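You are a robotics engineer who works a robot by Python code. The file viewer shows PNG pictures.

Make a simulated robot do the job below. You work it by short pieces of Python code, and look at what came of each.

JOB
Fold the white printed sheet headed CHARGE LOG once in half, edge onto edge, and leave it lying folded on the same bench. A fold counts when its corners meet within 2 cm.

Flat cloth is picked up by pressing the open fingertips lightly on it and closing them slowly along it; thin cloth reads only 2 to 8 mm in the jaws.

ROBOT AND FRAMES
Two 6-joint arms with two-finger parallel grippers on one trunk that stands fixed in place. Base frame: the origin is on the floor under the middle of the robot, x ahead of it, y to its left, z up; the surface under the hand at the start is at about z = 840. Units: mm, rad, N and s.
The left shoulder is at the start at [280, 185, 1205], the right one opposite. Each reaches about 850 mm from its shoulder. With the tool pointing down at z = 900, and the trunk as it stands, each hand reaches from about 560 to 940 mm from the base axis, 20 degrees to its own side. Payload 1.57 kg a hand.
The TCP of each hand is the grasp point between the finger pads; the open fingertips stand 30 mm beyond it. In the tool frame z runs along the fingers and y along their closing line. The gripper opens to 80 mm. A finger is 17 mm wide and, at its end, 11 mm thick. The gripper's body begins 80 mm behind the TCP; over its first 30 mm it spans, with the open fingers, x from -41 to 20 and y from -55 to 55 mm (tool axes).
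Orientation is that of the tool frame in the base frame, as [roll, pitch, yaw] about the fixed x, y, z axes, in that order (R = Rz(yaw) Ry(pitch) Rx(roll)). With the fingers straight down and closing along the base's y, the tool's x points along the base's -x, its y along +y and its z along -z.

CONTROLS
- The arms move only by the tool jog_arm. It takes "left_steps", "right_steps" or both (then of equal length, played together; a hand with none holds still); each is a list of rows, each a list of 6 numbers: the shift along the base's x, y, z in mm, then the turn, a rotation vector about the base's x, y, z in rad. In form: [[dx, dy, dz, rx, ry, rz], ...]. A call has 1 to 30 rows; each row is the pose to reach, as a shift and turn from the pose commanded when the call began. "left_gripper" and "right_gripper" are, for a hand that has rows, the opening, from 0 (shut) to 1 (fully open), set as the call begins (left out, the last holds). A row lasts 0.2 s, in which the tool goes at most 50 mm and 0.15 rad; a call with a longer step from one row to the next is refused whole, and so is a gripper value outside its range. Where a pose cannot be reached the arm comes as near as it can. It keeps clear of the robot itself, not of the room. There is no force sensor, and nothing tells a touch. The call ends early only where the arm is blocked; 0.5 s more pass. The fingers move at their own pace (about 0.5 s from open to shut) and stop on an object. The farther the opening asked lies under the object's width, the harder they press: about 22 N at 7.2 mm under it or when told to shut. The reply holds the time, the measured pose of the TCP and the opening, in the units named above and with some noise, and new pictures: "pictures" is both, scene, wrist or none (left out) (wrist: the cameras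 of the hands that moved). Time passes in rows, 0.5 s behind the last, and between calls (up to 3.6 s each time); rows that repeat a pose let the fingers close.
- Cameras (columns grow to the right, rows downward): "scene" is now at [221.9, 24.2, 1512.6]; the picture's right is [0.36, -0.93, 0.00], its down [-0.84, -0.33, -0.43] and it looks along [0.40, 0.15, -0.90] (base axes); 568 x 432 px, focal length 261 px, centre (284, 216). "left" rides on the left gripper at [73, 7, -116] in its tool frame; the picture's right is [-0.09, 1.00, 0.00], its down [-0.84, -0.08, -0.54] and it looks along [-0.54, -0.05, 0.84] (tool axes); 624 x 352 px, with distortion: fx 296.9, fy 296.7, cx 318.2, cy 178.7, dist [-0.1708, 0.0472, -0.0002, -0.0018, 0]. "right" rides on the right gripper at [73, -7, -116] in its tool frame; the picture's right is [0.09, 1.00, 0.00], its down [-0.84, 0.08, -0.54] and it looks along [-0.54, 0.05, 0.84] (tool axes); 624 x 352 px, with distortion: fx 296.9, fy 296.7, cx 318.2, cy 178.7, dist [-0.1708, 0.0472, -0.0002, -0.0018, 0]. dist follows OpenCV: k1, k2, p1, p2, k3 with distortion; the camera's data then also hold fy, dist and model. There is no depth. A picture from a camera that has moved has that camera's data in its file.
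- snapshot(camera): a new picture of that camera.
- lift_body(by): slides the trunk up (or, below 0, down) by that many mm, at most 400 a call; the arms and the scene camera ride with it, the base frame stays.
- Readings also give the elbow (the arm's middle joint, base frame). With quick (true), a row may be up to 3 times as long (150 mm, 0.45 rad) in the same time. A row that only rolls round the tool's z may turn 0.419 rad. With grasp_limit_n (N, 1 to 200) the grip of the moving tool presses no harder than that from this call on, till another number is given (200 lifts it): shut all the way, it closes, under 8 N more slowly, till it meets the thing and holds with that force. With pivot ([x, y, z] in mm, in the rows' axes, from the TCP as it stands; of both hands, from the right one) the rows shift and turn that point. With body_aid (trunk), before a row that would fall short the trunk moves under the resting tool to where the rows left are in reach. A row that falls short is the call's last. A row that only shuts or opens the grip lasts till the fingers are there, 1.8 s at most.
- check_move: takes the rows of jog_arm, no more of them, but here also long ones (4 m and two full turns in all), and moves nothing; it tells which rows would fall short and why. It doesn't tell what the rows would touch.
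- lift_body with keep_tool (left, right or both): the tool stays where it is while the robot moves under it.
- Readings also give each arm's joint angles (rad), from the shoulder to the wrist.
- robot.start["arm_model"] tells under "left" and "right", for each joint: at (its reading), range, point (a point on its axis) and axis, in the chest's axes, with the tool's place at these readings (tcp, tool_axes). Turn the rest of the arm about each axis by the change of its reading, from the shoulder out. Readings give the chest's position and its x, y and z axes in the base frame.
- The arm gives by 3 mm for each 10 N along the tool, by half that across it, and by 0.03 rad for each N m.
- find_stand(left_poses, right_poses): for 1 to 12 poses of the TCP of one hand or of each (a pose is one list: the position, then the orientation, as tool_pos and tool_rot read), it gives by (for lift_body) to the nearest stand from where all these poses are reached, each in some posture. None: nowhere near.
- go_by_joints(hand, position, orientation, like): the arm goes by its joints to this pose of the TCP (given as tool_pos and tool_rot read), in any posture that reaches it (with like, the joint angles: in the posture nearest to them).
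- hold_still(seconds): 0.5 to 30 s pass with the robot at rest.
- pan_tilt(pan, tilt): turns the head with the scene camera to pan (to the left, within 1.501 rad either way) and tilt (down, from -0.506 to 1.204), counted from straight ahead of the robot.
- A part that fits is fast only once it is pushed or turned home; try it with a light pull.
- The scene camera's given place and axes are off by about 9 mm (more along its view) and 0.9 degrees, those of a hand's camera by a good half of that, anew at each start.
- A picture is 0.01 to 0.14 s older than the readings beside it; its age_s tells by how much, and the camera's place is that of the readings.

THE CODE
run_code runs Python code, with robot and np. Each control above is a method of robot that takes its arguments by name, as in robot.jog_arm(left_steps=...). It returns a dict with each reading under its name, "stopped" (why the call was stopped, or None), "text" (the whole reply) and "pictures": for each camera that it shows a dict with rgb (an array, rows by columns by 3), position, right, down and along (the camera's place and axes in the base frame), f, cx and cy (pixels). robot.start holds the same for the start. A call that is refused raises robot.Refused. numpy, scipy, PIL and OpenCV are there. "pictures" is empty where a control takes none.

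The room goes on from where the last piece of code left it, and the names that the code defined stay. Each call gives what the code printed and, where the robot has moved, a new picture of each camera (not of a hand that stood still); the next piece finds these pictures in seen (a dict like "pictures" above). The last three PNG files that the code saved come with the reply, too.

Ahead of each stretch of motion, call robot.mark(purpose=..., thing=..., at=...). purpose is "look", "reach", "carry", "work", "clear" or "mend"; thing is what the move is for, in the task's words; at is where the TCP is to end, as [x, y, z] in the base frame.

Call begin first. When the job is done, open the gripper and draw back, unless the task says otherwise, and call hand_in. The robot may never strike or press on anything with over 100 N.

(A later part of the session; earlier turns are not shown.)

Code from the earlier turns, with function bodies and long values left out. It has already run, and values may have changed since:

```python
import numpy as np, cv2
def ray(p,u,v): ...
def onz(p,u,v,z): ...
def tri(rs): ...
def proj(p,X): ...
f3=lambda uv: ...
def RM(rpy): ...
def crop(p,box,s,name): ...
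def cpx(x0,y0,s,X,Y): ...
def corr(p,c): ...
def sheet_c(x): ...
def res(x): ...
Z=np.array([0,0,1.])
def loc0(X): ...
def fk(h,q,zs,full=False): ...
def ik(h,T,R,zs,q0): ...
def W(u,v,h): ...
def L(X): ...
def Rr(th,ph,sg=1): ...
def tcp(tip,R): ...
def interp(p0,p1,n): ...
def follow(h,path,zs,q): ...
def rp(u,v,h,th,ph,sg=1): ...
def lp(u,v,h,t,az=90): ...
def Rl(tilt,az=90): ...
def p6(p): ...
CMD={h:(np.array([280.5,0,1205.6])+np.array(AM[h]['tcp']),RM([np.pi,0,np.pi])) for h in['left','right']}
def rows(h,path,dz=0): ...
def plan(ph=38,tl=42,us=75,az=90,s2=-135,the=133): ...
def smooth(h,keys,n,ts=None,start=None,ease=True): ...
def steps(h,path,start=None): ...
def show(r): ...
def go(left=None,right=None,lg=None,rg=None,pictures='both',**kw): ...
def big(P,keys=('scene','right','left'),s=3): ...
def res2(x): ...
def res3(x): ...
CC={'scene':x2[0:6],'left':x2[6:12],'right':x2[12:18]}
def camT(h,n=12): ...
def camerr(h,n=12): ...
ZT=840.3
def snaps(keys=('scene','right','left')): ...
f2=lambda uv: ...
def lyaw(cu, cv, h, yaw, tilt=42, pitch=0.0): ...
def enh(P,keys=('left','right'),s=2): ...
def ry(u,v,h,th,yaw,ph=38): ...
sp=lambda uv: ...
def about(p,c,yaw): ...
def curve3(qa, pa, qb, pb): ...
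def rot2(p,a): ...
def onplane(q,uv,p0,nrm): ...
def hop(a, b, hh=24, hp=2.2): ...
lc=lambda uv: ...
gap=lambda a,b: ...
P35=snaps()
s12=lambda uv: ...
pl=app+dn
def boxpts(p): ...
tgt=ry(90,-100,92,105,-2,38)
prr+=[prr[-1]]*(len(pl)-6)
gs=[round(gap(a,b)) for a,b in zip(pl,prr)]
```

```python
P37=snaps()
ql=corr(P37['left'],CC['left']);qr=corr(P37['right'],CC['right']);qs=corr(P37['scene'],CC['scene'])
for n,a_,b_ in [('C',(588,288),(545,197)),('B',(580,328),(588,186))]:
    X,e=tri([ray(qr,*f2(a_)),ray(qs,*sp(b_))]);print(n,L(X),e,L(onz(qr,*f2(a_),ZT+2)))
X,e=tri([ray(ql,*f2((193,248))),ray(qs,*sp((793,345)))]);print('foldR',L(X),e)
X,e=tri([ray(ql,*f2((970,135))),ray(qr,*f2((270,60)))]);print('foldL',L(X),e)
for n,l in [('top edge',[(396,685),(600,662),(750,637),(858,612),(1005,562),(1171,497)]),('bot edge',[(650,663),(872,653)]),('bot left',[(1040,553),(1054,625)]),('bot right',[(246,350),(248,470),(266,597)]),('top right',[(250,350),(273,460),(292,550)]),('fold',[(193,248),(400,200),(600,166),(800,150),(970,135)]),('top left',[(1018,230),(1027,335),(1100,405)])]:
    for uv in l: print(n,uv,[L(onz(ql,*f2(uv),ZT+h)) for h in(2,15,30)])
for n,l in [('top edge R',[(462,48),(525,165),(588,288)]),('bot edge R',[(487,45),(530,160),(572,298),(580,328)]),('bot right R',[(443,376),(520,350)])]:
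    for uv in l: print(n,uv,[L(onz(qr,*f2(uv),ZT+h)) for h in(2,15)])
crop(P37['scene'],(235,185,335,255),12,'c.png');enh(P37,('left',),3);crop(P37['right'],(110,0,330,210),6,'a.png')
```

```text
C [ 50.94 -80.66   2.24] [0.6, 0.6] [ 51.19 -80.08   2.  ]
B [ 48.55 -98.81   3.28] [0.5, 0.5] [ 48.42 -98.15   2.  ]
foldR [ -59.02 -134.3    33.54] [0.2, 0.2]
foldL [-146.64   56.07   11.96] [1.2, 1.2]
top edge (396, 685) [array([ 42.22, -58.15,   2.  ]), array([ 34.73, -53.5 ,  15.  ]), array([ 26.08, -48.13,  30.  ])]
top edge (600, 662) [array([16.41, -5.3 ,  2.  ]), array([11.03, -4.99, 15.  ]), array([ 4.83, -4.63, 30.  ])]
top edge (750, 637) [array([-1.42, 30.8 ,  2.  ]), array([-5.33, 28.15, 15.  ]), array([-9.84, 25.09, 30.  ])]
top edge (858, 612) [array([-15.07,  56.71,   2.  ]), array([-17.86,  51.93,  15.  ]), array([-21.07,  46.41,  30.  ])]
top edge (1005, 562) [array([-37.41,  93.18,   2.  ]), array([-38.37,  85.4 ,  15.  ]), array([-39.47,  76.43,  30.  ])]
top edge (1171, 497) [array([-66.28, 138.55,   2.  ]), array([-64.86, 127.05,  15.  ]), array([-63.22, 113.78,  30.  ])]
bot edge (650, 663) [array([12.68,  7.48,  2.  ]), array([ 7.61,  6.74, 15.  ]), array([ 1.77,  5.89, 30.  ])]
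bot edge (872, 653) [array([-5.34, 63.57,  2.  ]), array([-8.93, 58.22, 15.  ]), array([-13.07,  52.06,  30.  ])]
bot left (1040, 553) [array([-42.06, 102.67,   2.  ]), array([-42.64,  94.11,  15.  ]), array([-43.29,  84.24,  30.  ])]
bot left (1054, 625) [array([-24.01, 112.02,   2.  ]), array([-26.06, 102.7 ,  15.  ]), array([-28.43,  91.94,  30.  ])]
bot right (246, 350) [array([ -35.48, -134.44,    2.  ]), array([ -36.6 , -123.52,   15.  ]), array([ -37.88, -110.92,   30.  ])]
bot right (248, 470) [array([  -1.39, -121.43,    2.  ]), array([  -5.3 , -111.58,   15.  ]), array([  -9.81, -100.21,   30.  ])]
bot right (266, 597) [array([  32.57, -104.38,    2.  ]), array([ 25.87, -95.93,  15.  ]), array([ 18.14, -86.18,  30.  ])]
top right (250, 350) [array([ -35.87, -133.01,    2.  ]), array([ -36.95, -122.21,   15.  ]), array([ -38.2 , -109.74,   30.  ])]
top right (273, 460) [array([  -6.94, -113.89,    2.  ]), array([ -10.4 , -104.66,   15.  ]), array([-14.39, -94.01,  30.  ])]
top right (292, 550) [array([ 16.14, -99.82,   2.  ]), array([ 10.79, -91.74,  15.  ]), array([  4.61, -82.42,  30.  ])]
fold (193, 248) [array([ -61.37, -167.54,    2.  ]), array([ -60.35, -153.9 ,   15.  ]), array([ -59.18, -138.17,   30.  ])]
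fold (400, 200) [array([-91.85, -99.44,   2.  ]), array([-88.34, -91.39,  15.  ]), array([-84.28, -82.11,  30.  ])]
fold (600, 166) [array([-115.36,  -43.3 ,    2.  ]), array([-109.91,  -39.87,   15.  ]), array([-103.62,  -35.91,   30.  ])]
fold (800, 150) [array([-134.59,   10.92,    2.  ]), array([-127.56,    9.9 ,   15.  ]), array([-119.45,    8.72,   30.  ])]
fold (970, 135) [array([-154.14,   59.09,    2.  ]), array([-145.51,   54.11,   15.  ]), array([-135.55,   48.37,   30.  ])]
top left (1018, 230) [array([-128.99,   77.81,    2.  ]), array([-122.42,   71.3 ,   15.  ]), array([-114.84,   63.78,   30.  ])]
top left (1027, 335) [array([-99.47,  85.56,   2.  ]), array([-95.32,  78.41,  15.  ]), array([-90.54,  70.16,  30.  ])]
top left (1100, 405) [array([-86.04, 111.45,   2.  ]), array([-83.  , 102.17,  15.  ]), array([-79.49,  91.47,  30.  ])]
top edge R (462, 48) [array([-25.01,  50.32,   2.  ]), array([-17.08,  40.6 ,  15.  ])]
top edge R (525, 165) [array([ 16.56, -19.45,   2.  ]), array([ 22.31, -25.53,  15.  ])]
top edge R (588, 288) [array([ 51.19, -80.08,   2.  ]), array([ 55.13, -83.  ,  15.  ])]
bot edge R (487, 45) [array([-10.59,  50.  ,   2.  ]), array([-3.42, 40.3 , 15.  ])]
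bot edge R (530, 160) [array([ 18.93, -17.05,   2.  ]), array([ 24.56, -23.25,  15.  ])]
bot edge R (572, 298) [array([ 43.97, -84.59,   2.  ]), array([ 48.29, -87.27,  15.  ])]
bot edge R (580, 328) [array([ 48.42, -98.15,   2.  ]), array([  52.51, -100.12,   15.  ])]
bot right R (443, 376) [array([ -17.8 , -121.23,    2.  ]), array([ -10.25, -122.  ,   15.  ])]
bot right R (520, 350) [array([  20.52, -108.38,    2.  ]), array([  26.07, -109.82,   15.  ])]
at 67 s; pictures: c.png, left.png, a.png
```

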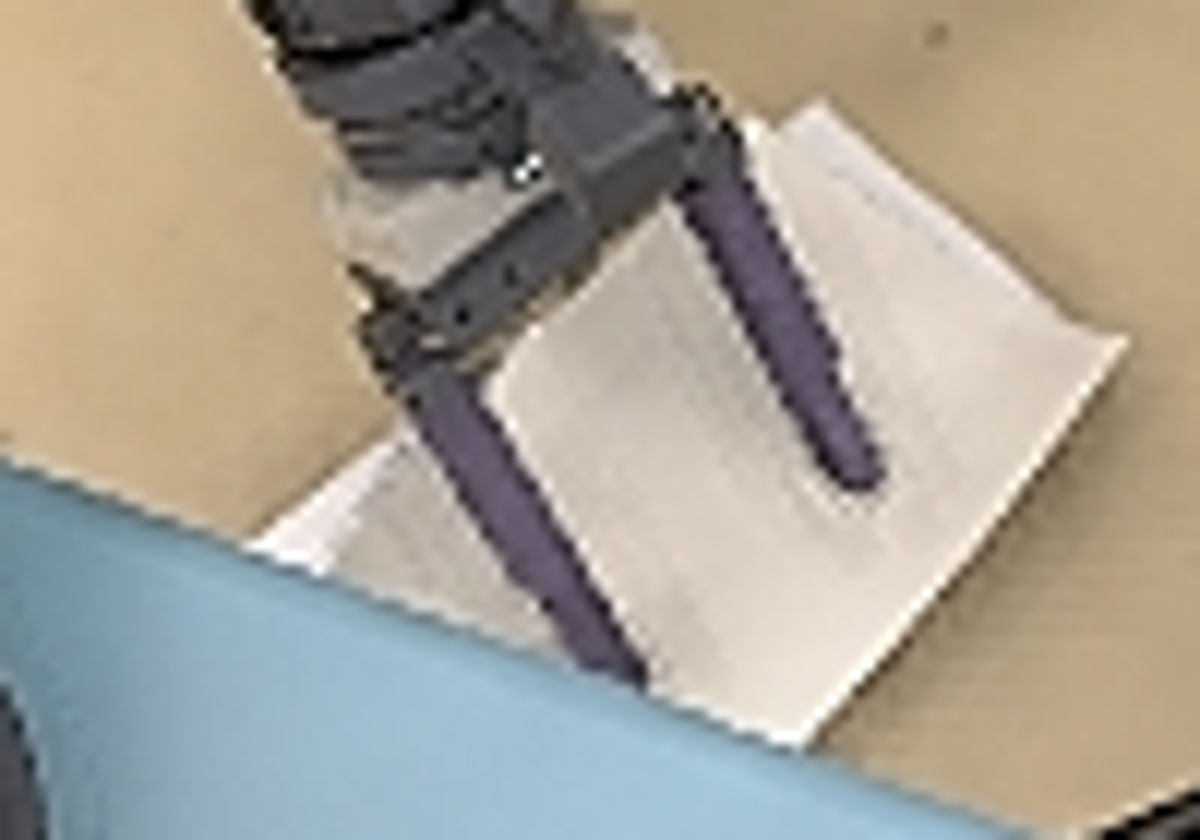

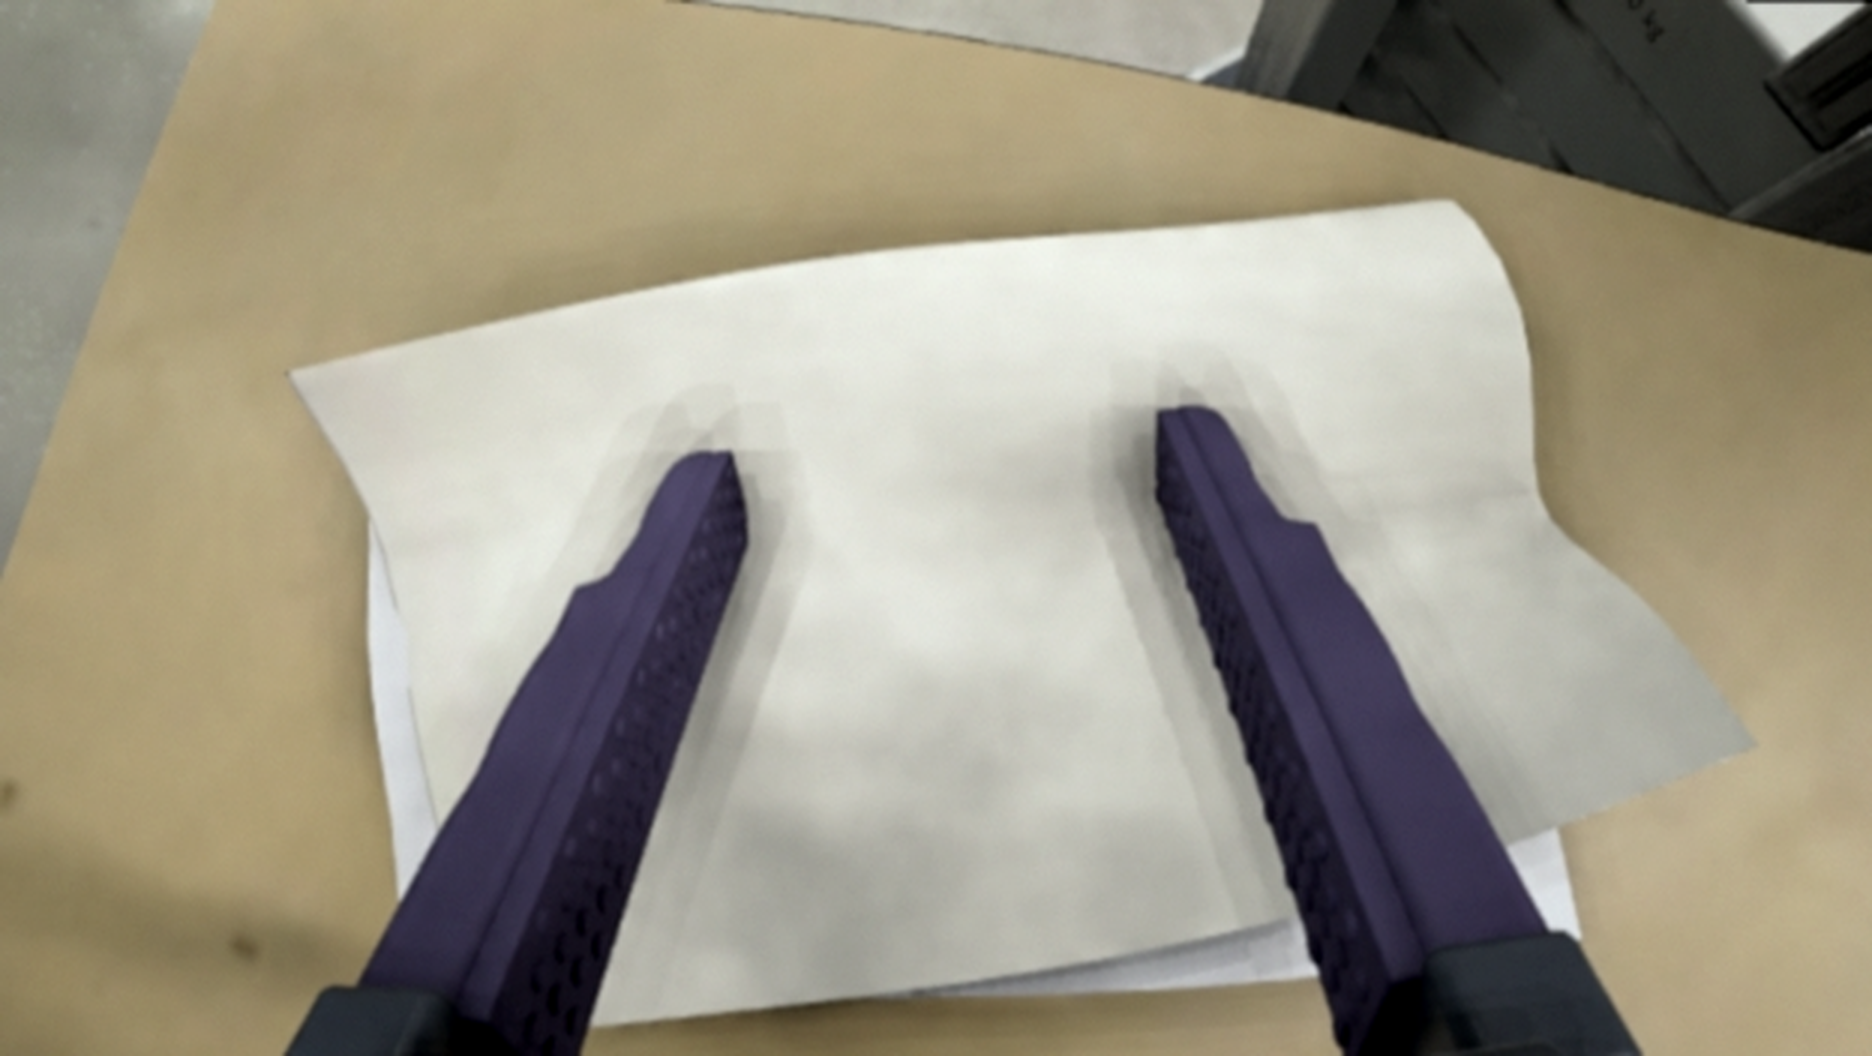

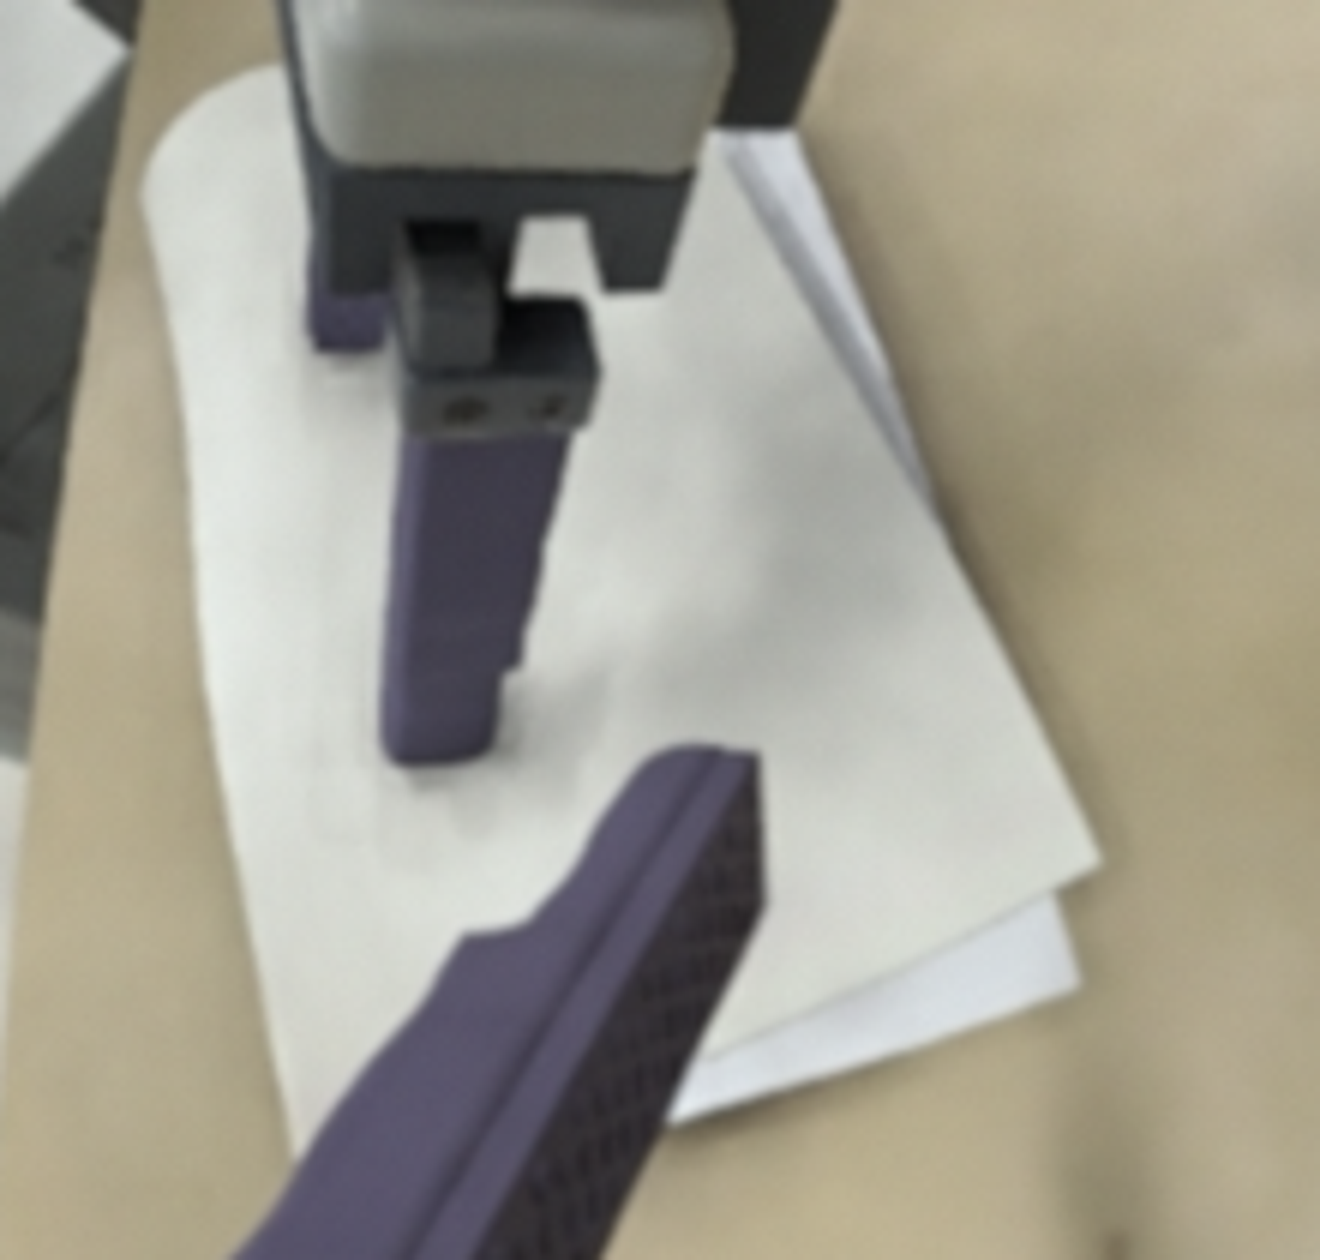

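```python
def rotp(p,c,a):
    a=np.radians(a);p=np.array(p,float);c=np.array(c,float);return c+np.array([[np.cos(a),-np.sin(a)],[np.sin(a),np.cos(a)]])@(p-c)
pl=[lyaw(*rotp((-69,-20.5),(-62,-100),a),h,-70+a,40) for a,h in[(0,10.5),(-1,10),(-3,10),(-5.5,10),(-8,10),(-9,10)]]
print(min(gap(p,CMD['right']) for p in pl))
robot.mark(purpose='mend',thing='top half of the white printed sheet: lay it square on the lower half again',at=[float(a) for a in pl[-1][0]])
r38=go(left=pl)
if r38:
    P38=snaps();crop(P38['scene'],(230,170,350,260),8,'c.png');enh(P38)
```

```text
33.71366389802224
t 68.8 stopped None chest [280.4, 0.7, 1274.0]
left tip [-60.85 -22.13   9.47] err [ 1.58 -0.61 -0.58] rot err mrad [-0.99  2.73 -1.54] open 69.6 q [0.112, 1.272, 0.0, 1.96, 0.92, 0.644, -0.112]
right tip [ 89.58 -99.17  91.01] err [-0.37  0.79 -1.03] rot err mrad [ 1.04  3.74 -2.03] open 79.5 q [-0.41, 1.508, 0.0, 0.661, 0.557, 1.461, 1.152]
at 69 s; pictures: scene, left, c.png, left.png, right.png
```

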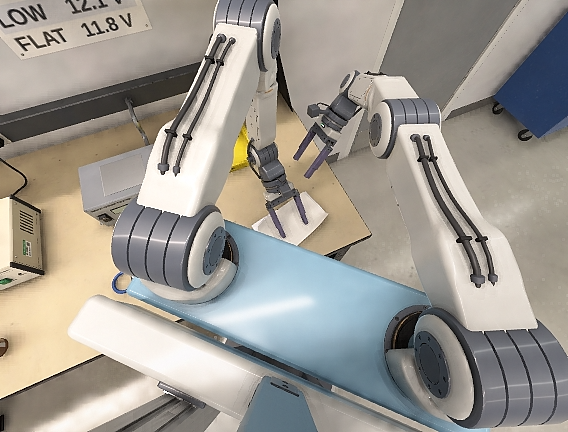

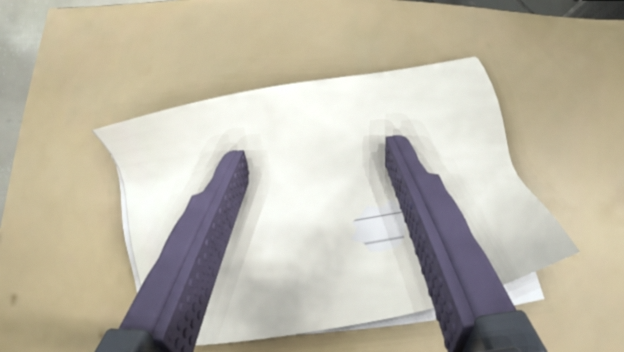

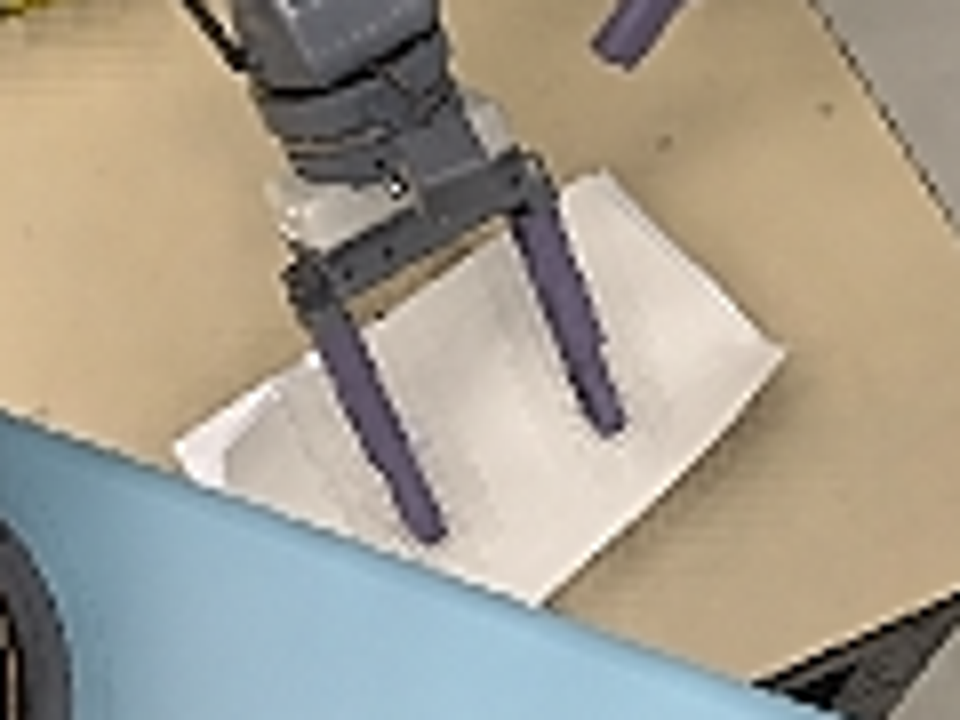

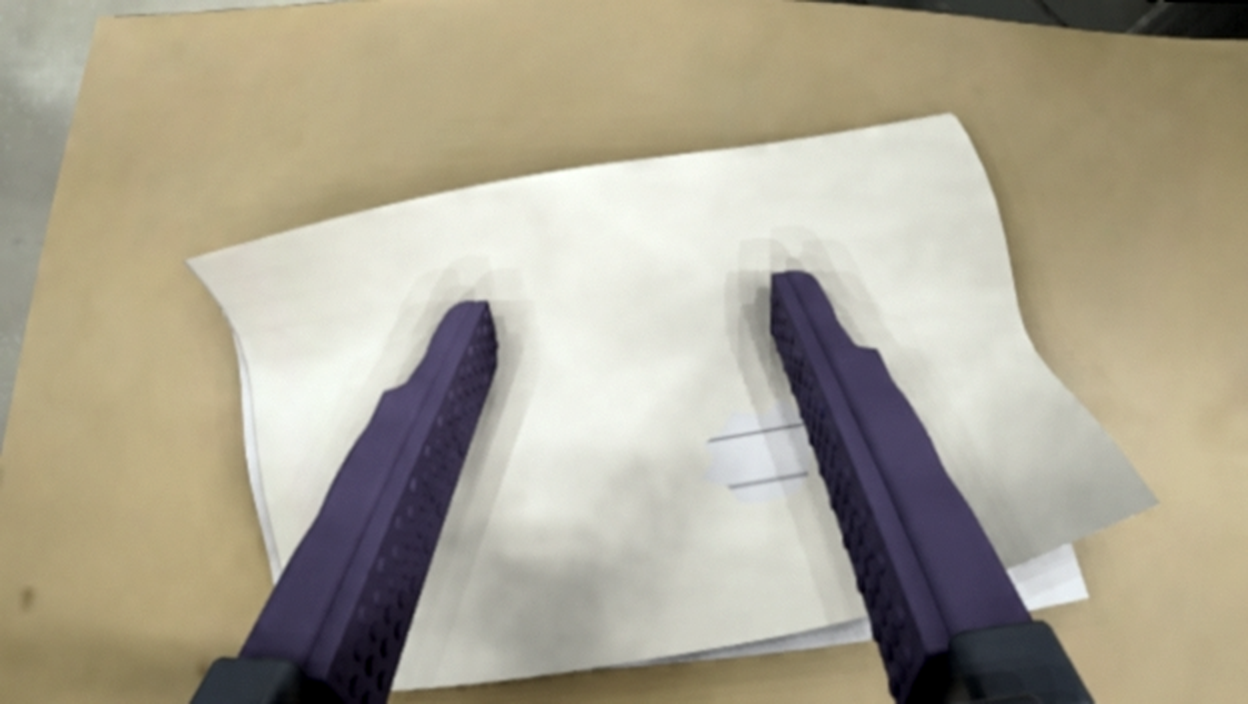

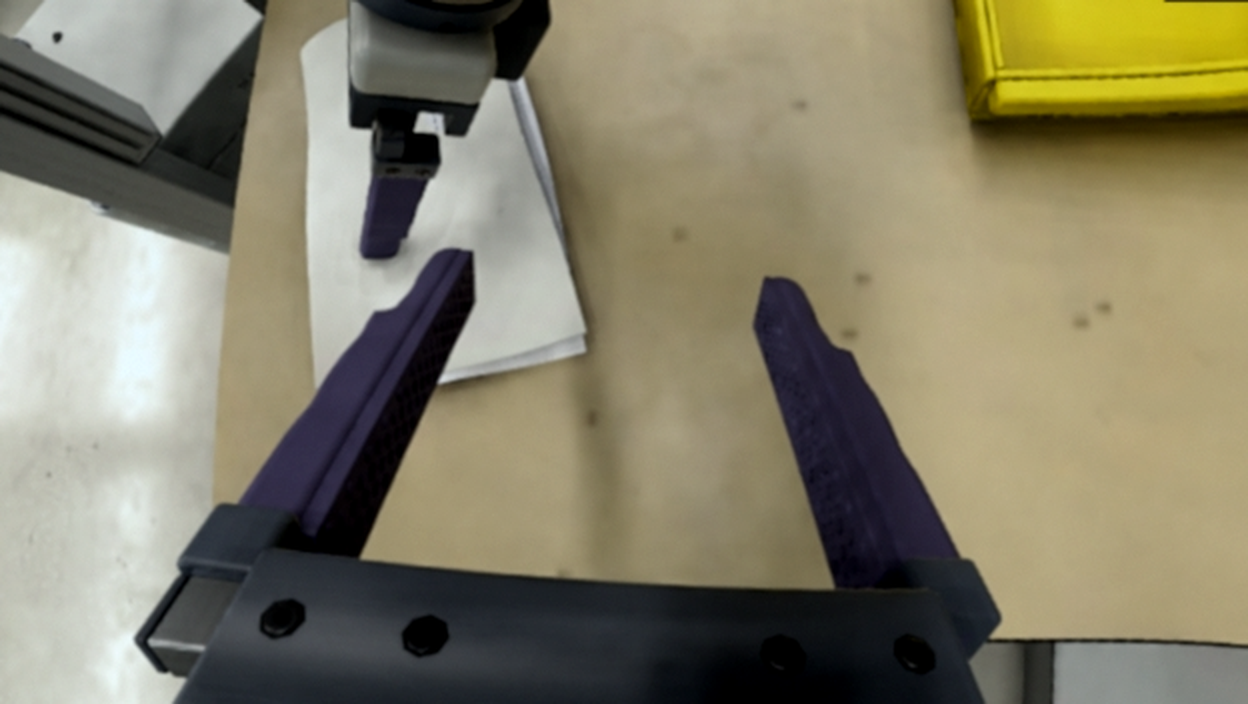

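```python
P39=snaps()
ql=corr(P39['left'],CC['left']);qr=corr(P39['right'],CC['right']);qs=corr(P39['scene'],CC['scene'])
for n,a_ in [('C',(586,332)),('B',(586,351))]: print(n,L(onz(qr,*f2(a_),ZT+2)))
for n,a_,b_ in [('foldR',(186,261),(787,350)),('A',(1089,597),(172,445)),('D',(1158,502),(225,455)),('D2',(1158,502),(225,490))]:
    X,e=tri([ray(ql,*f2(a_)),ray(qs,*sp(b_))]);print(n,L(X),e)
for n,l in [('top edge',[(396,689),(600,669),(750,642),(862,617),(1010,567),(1158,502)]),('bot edge',[(700,662),(870,640),(1089,597)]),('fold',[(186,261),(400,203),(600,165),(800,138),(952,113)]),('top left',[(1000,220),(1030,340),(1100,425)]),('patch',[(755,455),(710,441),(732,487)])]:
    for uv in l: print(n,uv,[L(onz(ql,*f2(uv),ZT+h)) for h in(2,15,30,45)])
crop(P39['scene'],(235,185,335,255),12,'c.png');enh(P39,('left',),3);crop(P39['right'],(110,0,330,210),6,'a.png')
```

```text
C [ 51.28 -99.92   2.  ]
B [  51.7  -108.36    2.  ]
foldR [ -60.75 -130.44   37.09] [0.9, 0.9]
A [-3.85 97.16 20.44] [0.7, 0.7]
D [-29.92  82.58  56.35] [1.1, 1.1]
D2 [-33.76  88.06  46.59] [5.9, 5.9]
top edge (396, 689) [array([ 47.55, -75.48,   2.  ]), array([ 40.83, -69.72,  15.  ]), array([ 33.07, -63.07,  30.  ]), array([ 25.31, -56.42,  45.  ])]
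top edge (600, 669) [array([ 31.6 , -19.58,   2.  ]), array([ 26.2 , -18.44,  15.  ]), array([ 19.96, -17.14,  30.  ]), array([ 13.73, -15.83,  45.  ])]
top edge (750, 642) [array([19.4 , 18.57,  2.  ]), array([15.01, 16.55, 15.  ]), array([ 9.94, 14.21, 30.  ]), array([ 4.88, 11.87, 45.  ])]
top edge (862, 617) [array([10.13, 47.22,  2.  ]), array([ 6.51, 42.82, 15.  ]), array([ 2.33, 37.75, 30.  ]), array([-1.86, 32.67, 45.  ])]
top edge (1010, 567) [array([-5.87, 86.94,  2.  ]), array([-8.16, 79.26, 15.  ]), array([-10.82,  70.39,  30.  ]), array([-13.47,  61.51,  45.  ])]
top edge (1158, 502) [array([-26.41, 130.57,   2.  ]), array([-27.  , 119.27,  15.  ]), array([-27.69, 106.23,  30.  ]), array([-28.38,  93.19,  45.  ])]
bot edge (700, 662) [array([26.19,  6.26,  2.  ]), array([21.24,  5.25, 15.  ]), array([15.52,  4.09, 30.  ]), array([ 9.81,  2.93, 45.  ])]
bot edge (870, 640) [array([16.08, 50.15,  2.  ]), array([11.97, 45.5 , 15.  ]), array([ 7.22, 40.15, 30.  ]), array([ 2.47, 34.79, 45.  ])]
bot edge (1089, 597) [array([  0.91, 111.32,   2.  ]), array([ -1.95, 101.61,  15.  ]), array([-5.25, 90.41, 30.  ]), array([-8.55, 79.21, 45.  ])]
fold (186, 261) [array([ -67.93, -167.47,    2.  ]), array([ -65.09, -154.09,   15.  ]), array([ -61.81, -138.65,   30.  ]), array([ -58.53, -123.21,   45.  ])]
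fold (400, 203) [array([-90.36, -94.26,   2.  ]), array([-85.66, -86.94,  15.  ]), array([-80.24, -78.5 ,  30.  ]), array([-74.82, -70.06,  45.  ])]
fold (600, 165) [array([-105.65,  -35.85,    2.  ]), array([-99.68, -33.37,  15.  ]), array([-92.8 , -30.51,  30.  ]), array([-85.92, -27.65,  45.  ])]
fold (800, 138) [array([-119.29,   20.19,    2.  ]), array([-112.2 ,   18.03,   15.  ]), array([-104.01,   15.53,   30.  ]), array([-95.83,  13.04,  45.  ])]
fold (952, 113) [array([-133.43,   65.31,    2.  ]), array([-125.16,   59.41,   15.  ]), array([-115.63,   52.61,   30.  ]), array([-106.09,   45.8 ,   45.  ])]
top left (1000, 220) [array([-101.61,   79.5 ,    2.  ]), array([-95.98,  72.43,  15.  ]), array([-89.48,  64.27,  30.  ]), array([-82.99,  56.11,  45.  ])]
top left (1030, 340) [array([-67.85,  88.83,   2.  ]), array([-65.01,  80.98,  15.  ]), array([-61.74,  71.93,  30.  ]), array([-58.47,  62.88,  45.  ])]
top left (1100, 425) [array([-46.27, 111.33,   2.  ]), array([-45.23, 101.62,  15.  ]), array([-44.02,  90.42,  30.  ]), array([-42.81,  79.22,  45.  ])]
patch (755, 455) [array([-29.42,  14.44,   2.  ]), array([-29.77,  12.76,  15.  ]), array([-30.17,  10.81,  30.  ]), array([-30.58,   8.87,  45.  ])]
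patch (710, 441) [array([-31.82,   2.35,   2.  ]), array([-31.97,   1.67,  15.  ]), array([-32.15,   0.88,  30.  ]), array([-32.32,   0.09,  45.  ])]
patch (732, 487) [array([-20.51,   9.31,   2.  ]), array([-21.6 ,   8.05,  15.  ]), array([-22.85,   6.6 ,  30.  ]), array([-24.11,   5.15,  45.  ])]
at 69 s; pictures: c.png, left.png, a.png
```

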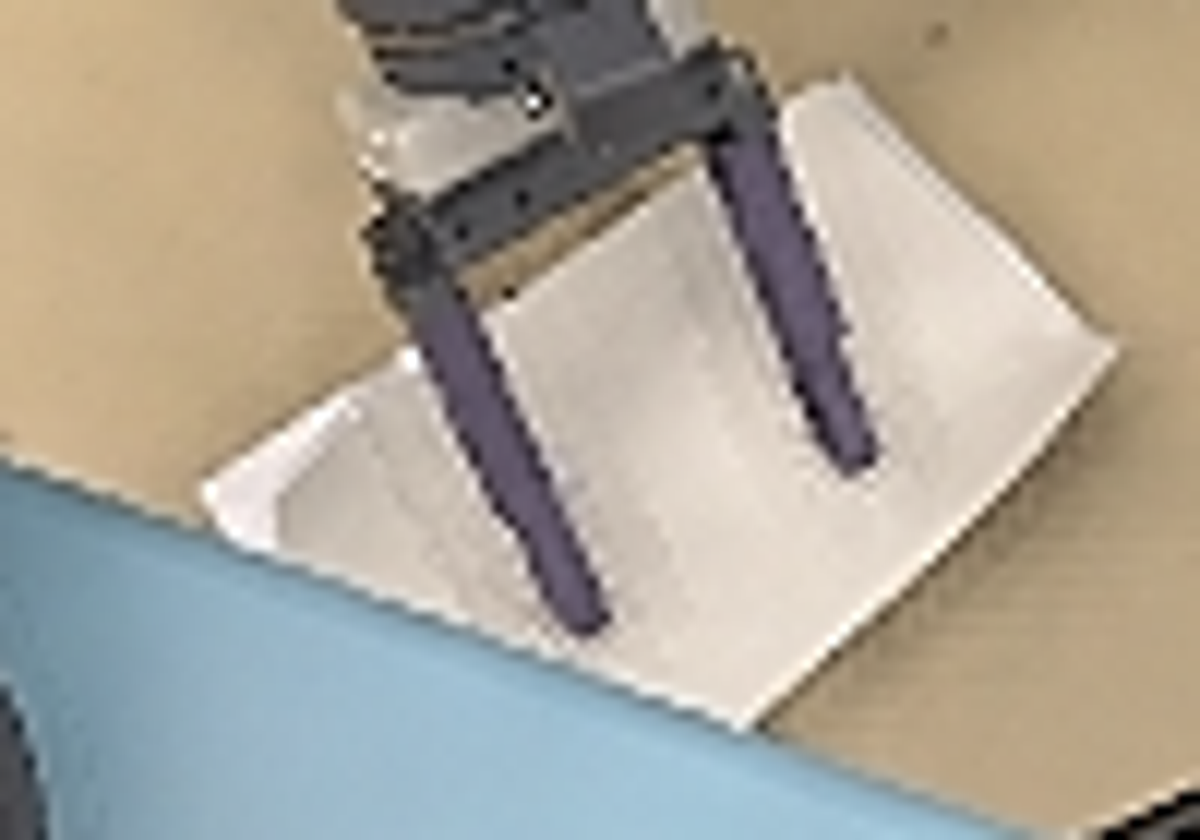

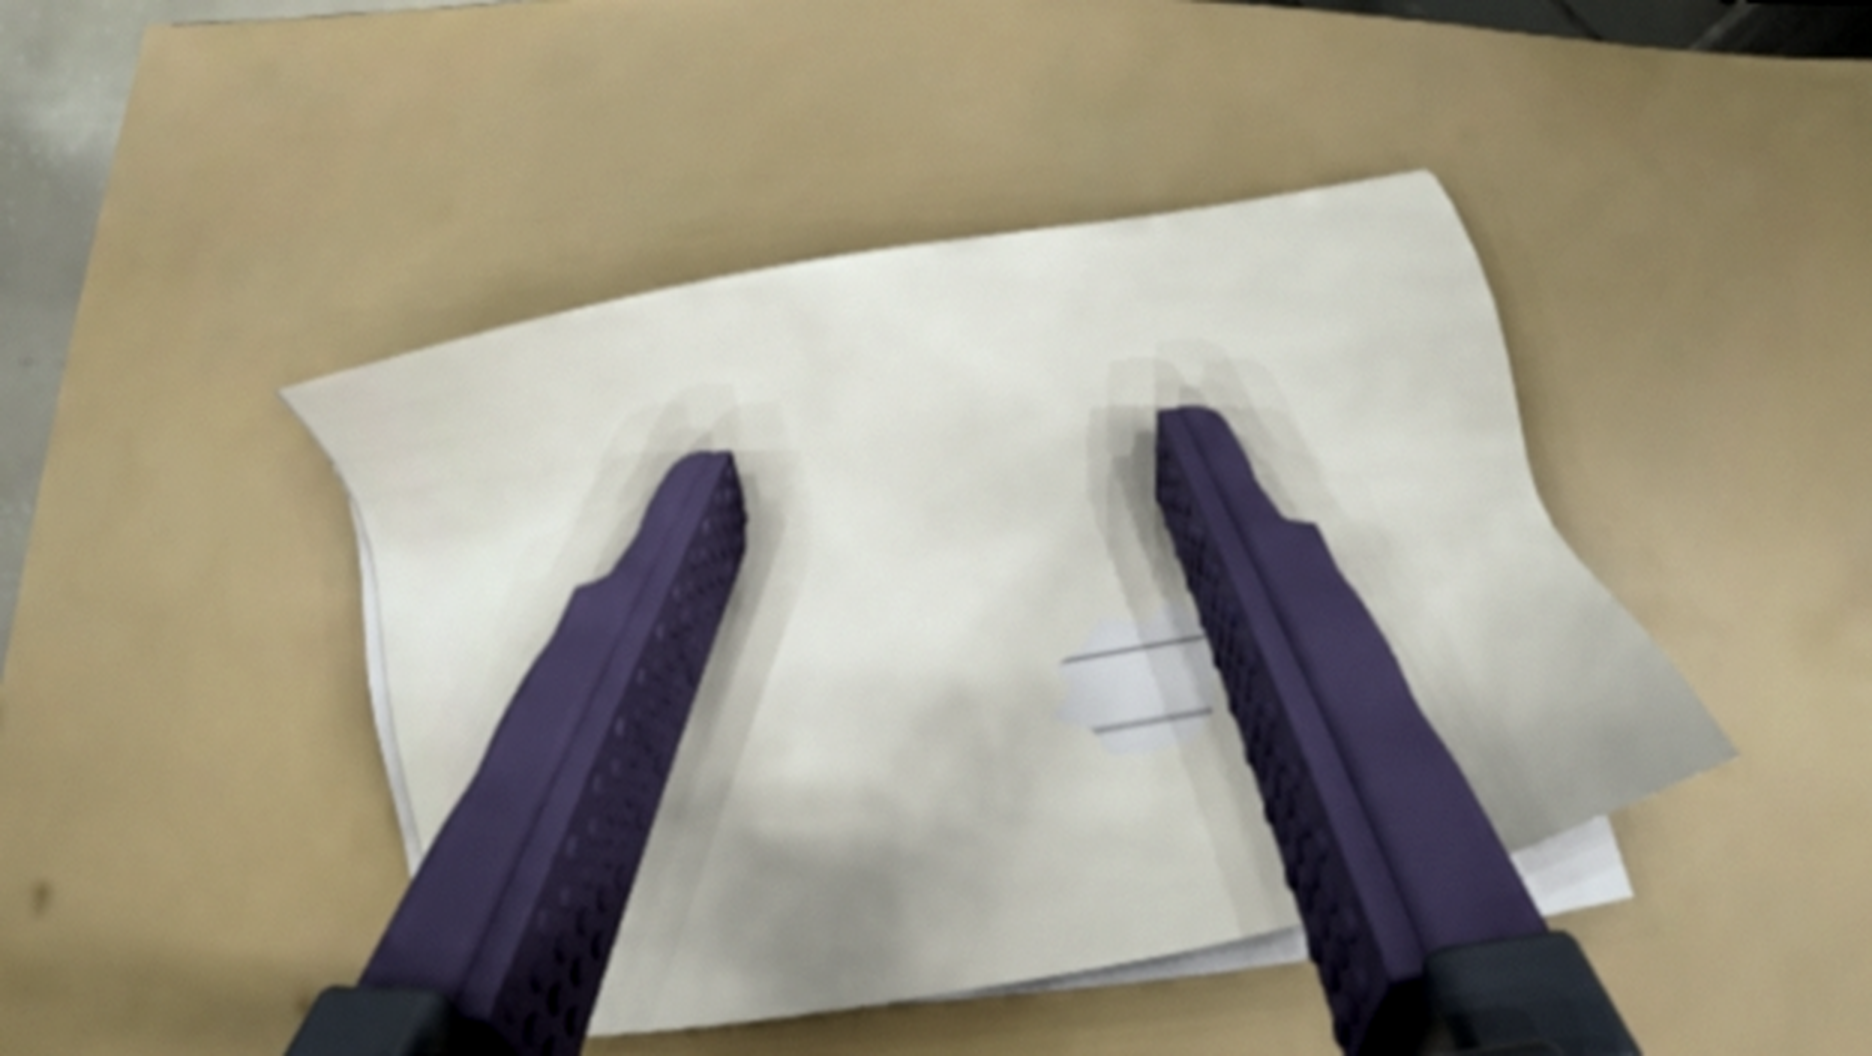

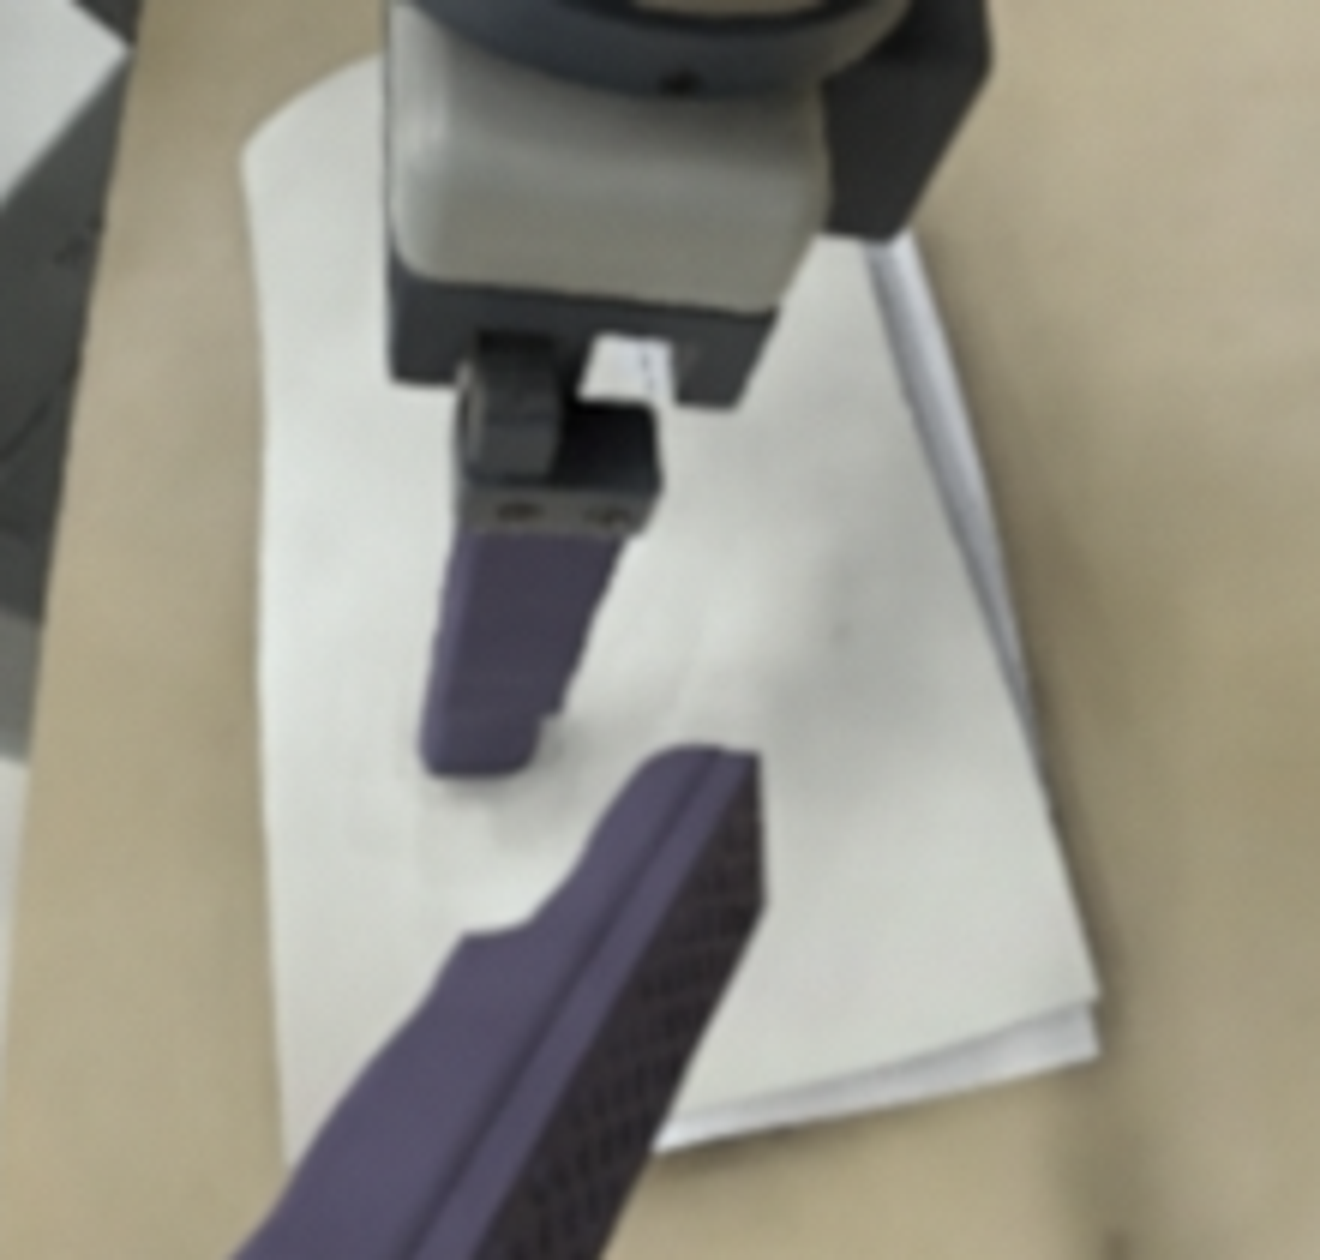

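```python
pl=[lyaw(*rotp((-69,-20.5),(-66,-85),a)+(rotp((-69,-20.5),(-62,-100),-9)-rotp((-69,-20.5),(-66,-85),-9))+np.array([0,-3*(-a-9)/7]),h,-70+a,40) for a,h in[(-10,10.5),(-12,11),(-14.3,11),(-16,11)]]
for T,R in pl: print(L(T+30*R[:,2]))
g=min(gap(p,CMD['right']) for p in pl);print(g)
robot.mark(purpose='mend',thing='top half of the white printed sheet: lay it square on the lower half again',at=[float(a) for a in pl[-1][0]])
if g>14:
  r40=go(left=pl)
  if r40:
    P40=snaps();crop(P40['scene'],(230,170,350,260),8,'c.png');enh(P40)
```

```text
[-61.27 -21.99  10.5 ]
[-59.07 -22.97  11.  ]
[-56.55 -24.18  11.  ]
[-54.69 -25.15  11.  ]
19.78032726273227
t 70.1 stopped None chest [280.4, 0.7, 1274.0]
left tip [-54.65 -26.37  11.17] err [ 0.11 -1.17  0.12] rot err mrad [-0.65  2.83  1.63] open 69.6 q [0.075, 1.269, 0.0, 1.885, 0.761, 0.693, -0.014]
right tip [ 89.65 -99.1   91.01] err [-0.31  0.87 -1.03] rot err mrad [ 1.04  3.74 -2.03] open 79.5 q [-0.41, 1.508, 0.0, 0.661, 0.557, 1.461, 1.152]
at 70 s; pictures: scene, left, c.png, left.png, right.png
```

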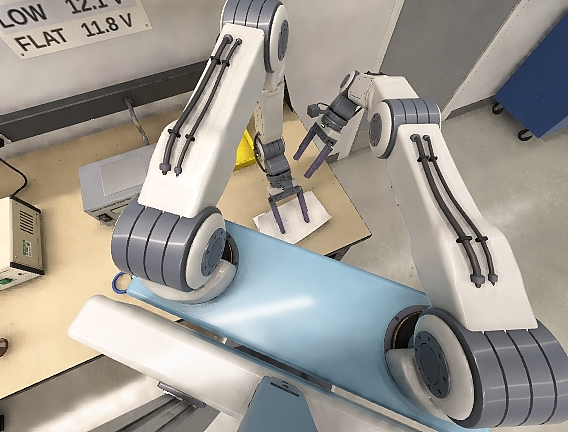

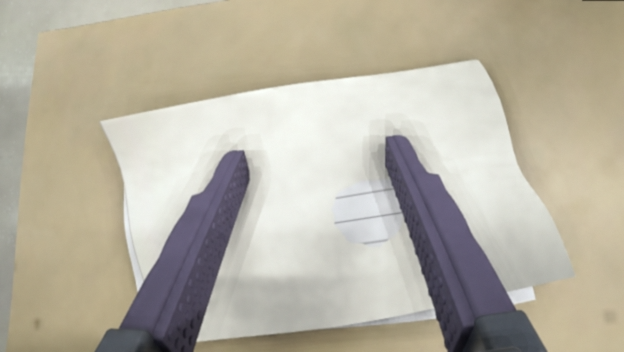

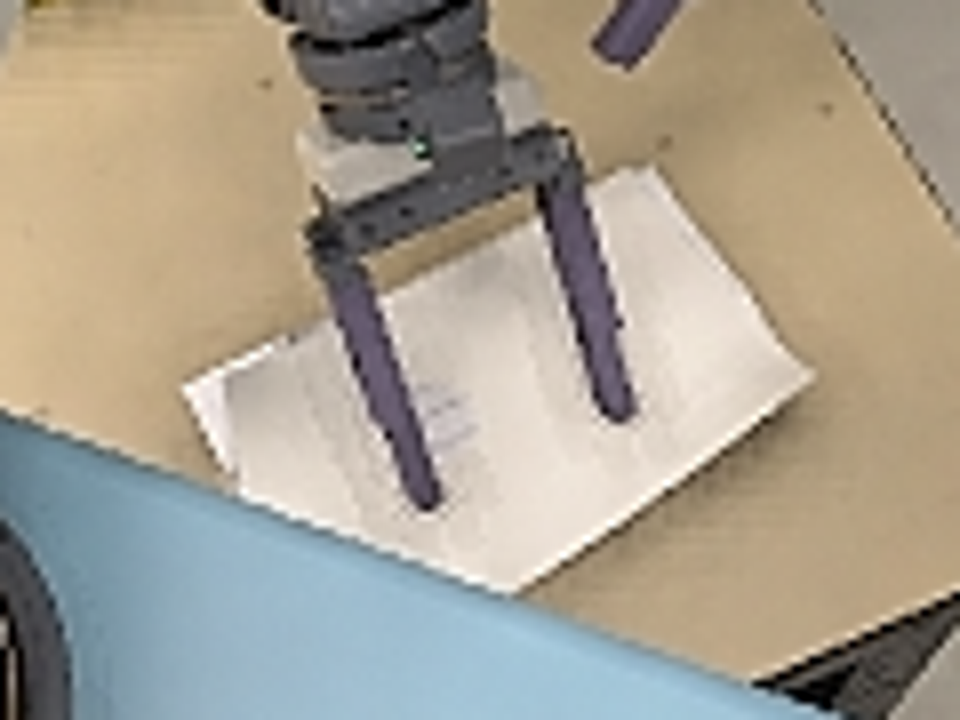

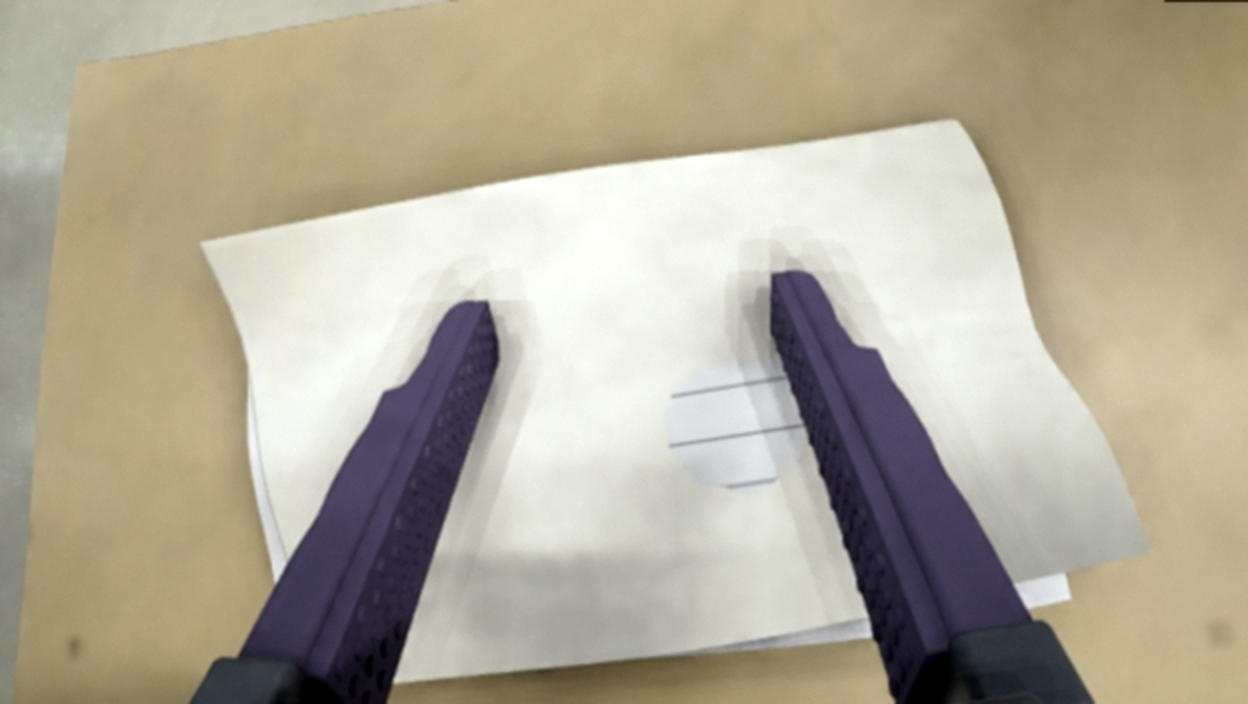

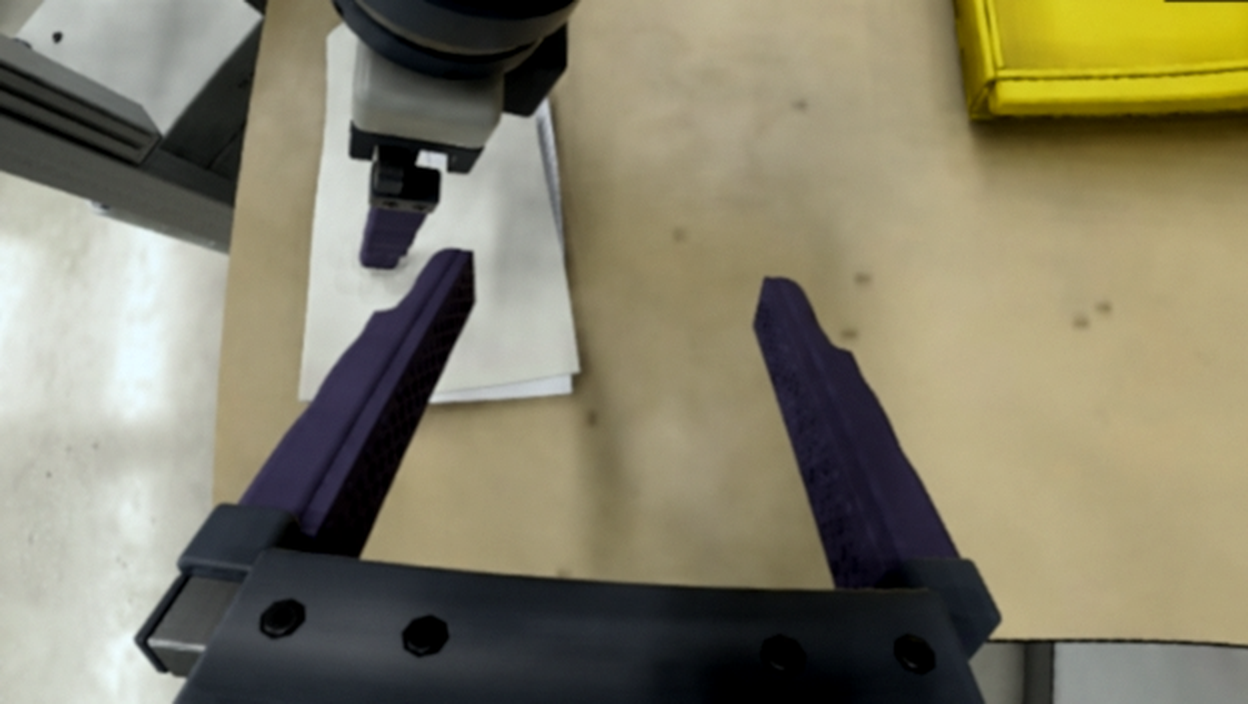

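```python
T,R=CMD['left']
pl=[(T+Z*d,R) for d in(3,9,18,29,40,50,57)]
print([round(gap(p,CMD['right'])) for p in pl])
tgt=ry(88,-128,100,103,-2,38)
prr=smooth('right',[tgt],4);prr+=[prr[-1]]*3
print([round(gap(a,b)) for a,b in zip(pl,prr)],robot.check_move(left_steps=rows('left',pl),right_steps=rows('right',prr))['text'])
print(robot.check_move(left_steps=rows('left',pl))['text'])
P41=snaps()
ql=corr(P41['left'],CC['left']);qr=corr(P41['right'],CC['right']);qs=corr(P41['scene'],CC['scene'])
for n,a_ in [('C',(580,372)),('B',(571,393))]: print(n,L(onz(qr,*f2(a_),ZT+2)))
for n,a_,b_ in [('foldR',(200,243),(817,374)),('A',(1071,599),(180,385)),('D',(1150,549),(225,381))]:
    X,e=tri([ray(ql,*f2(a_)),ray(qs,*sp(b_))]);print(n,L(X),e)
```

```text
[20, 21, 20, 18, 19, 23, 26]
[25, 34, 41, 45, 46, 47, 49] every row is in reach
every row is in reach
C [  49.48 -117.61    2.  ]
B [  45.8  -126.96    2.  ]
foldR [ -72.84 -137.75   32.21] [0.1, 0.1]
A [20.38 85.75 15.13] [0.1, 0.1]
D [-2.13 72.74 56.85] [1.6, 1.6]
at 70 s; pictures: scene
```

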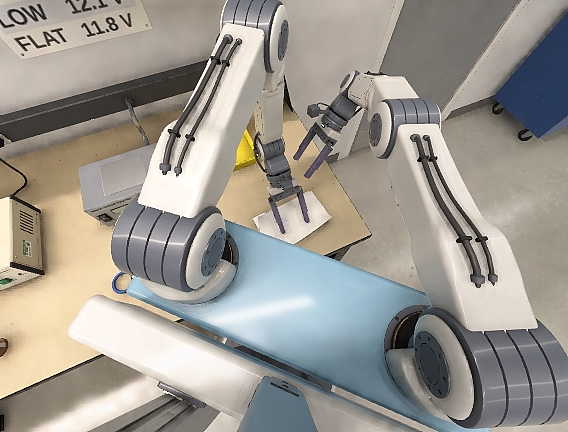

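```python
robot.mark(purpose='clear',thing='folded white printed sheet',at=[float(a) for a in pl[-1][0]])
r42=go(left=pl)
if r42:
    P42=snaps();crop(P42['scene'],(230,170,350,260),8,'c.png');enh(P42)
```

```text
t 72.0 stopped None chest [280.5, 0.8, 1274.0]
left tip [-53.89 -23.65  66.67] err [ 0.87  1.54 -1.38] rot err mrad [-0.65  2.83  1.63] open 69.6 q [0.077, 1.1, 0.0, 2.002, 0.717, 0.731, 0.038]
right tip [ 89.65 -99.1   91.01] err [-0.31  0.87 -1.03] rot err mrad [ 1.04  3.74 -2.03] open 79.5 q [-0.41, 1.508, 0.0, 0.661, 0.557, 1.461, 1.152]
at 72 s; pictures: scene, left, c.png, left.png, right.png
```

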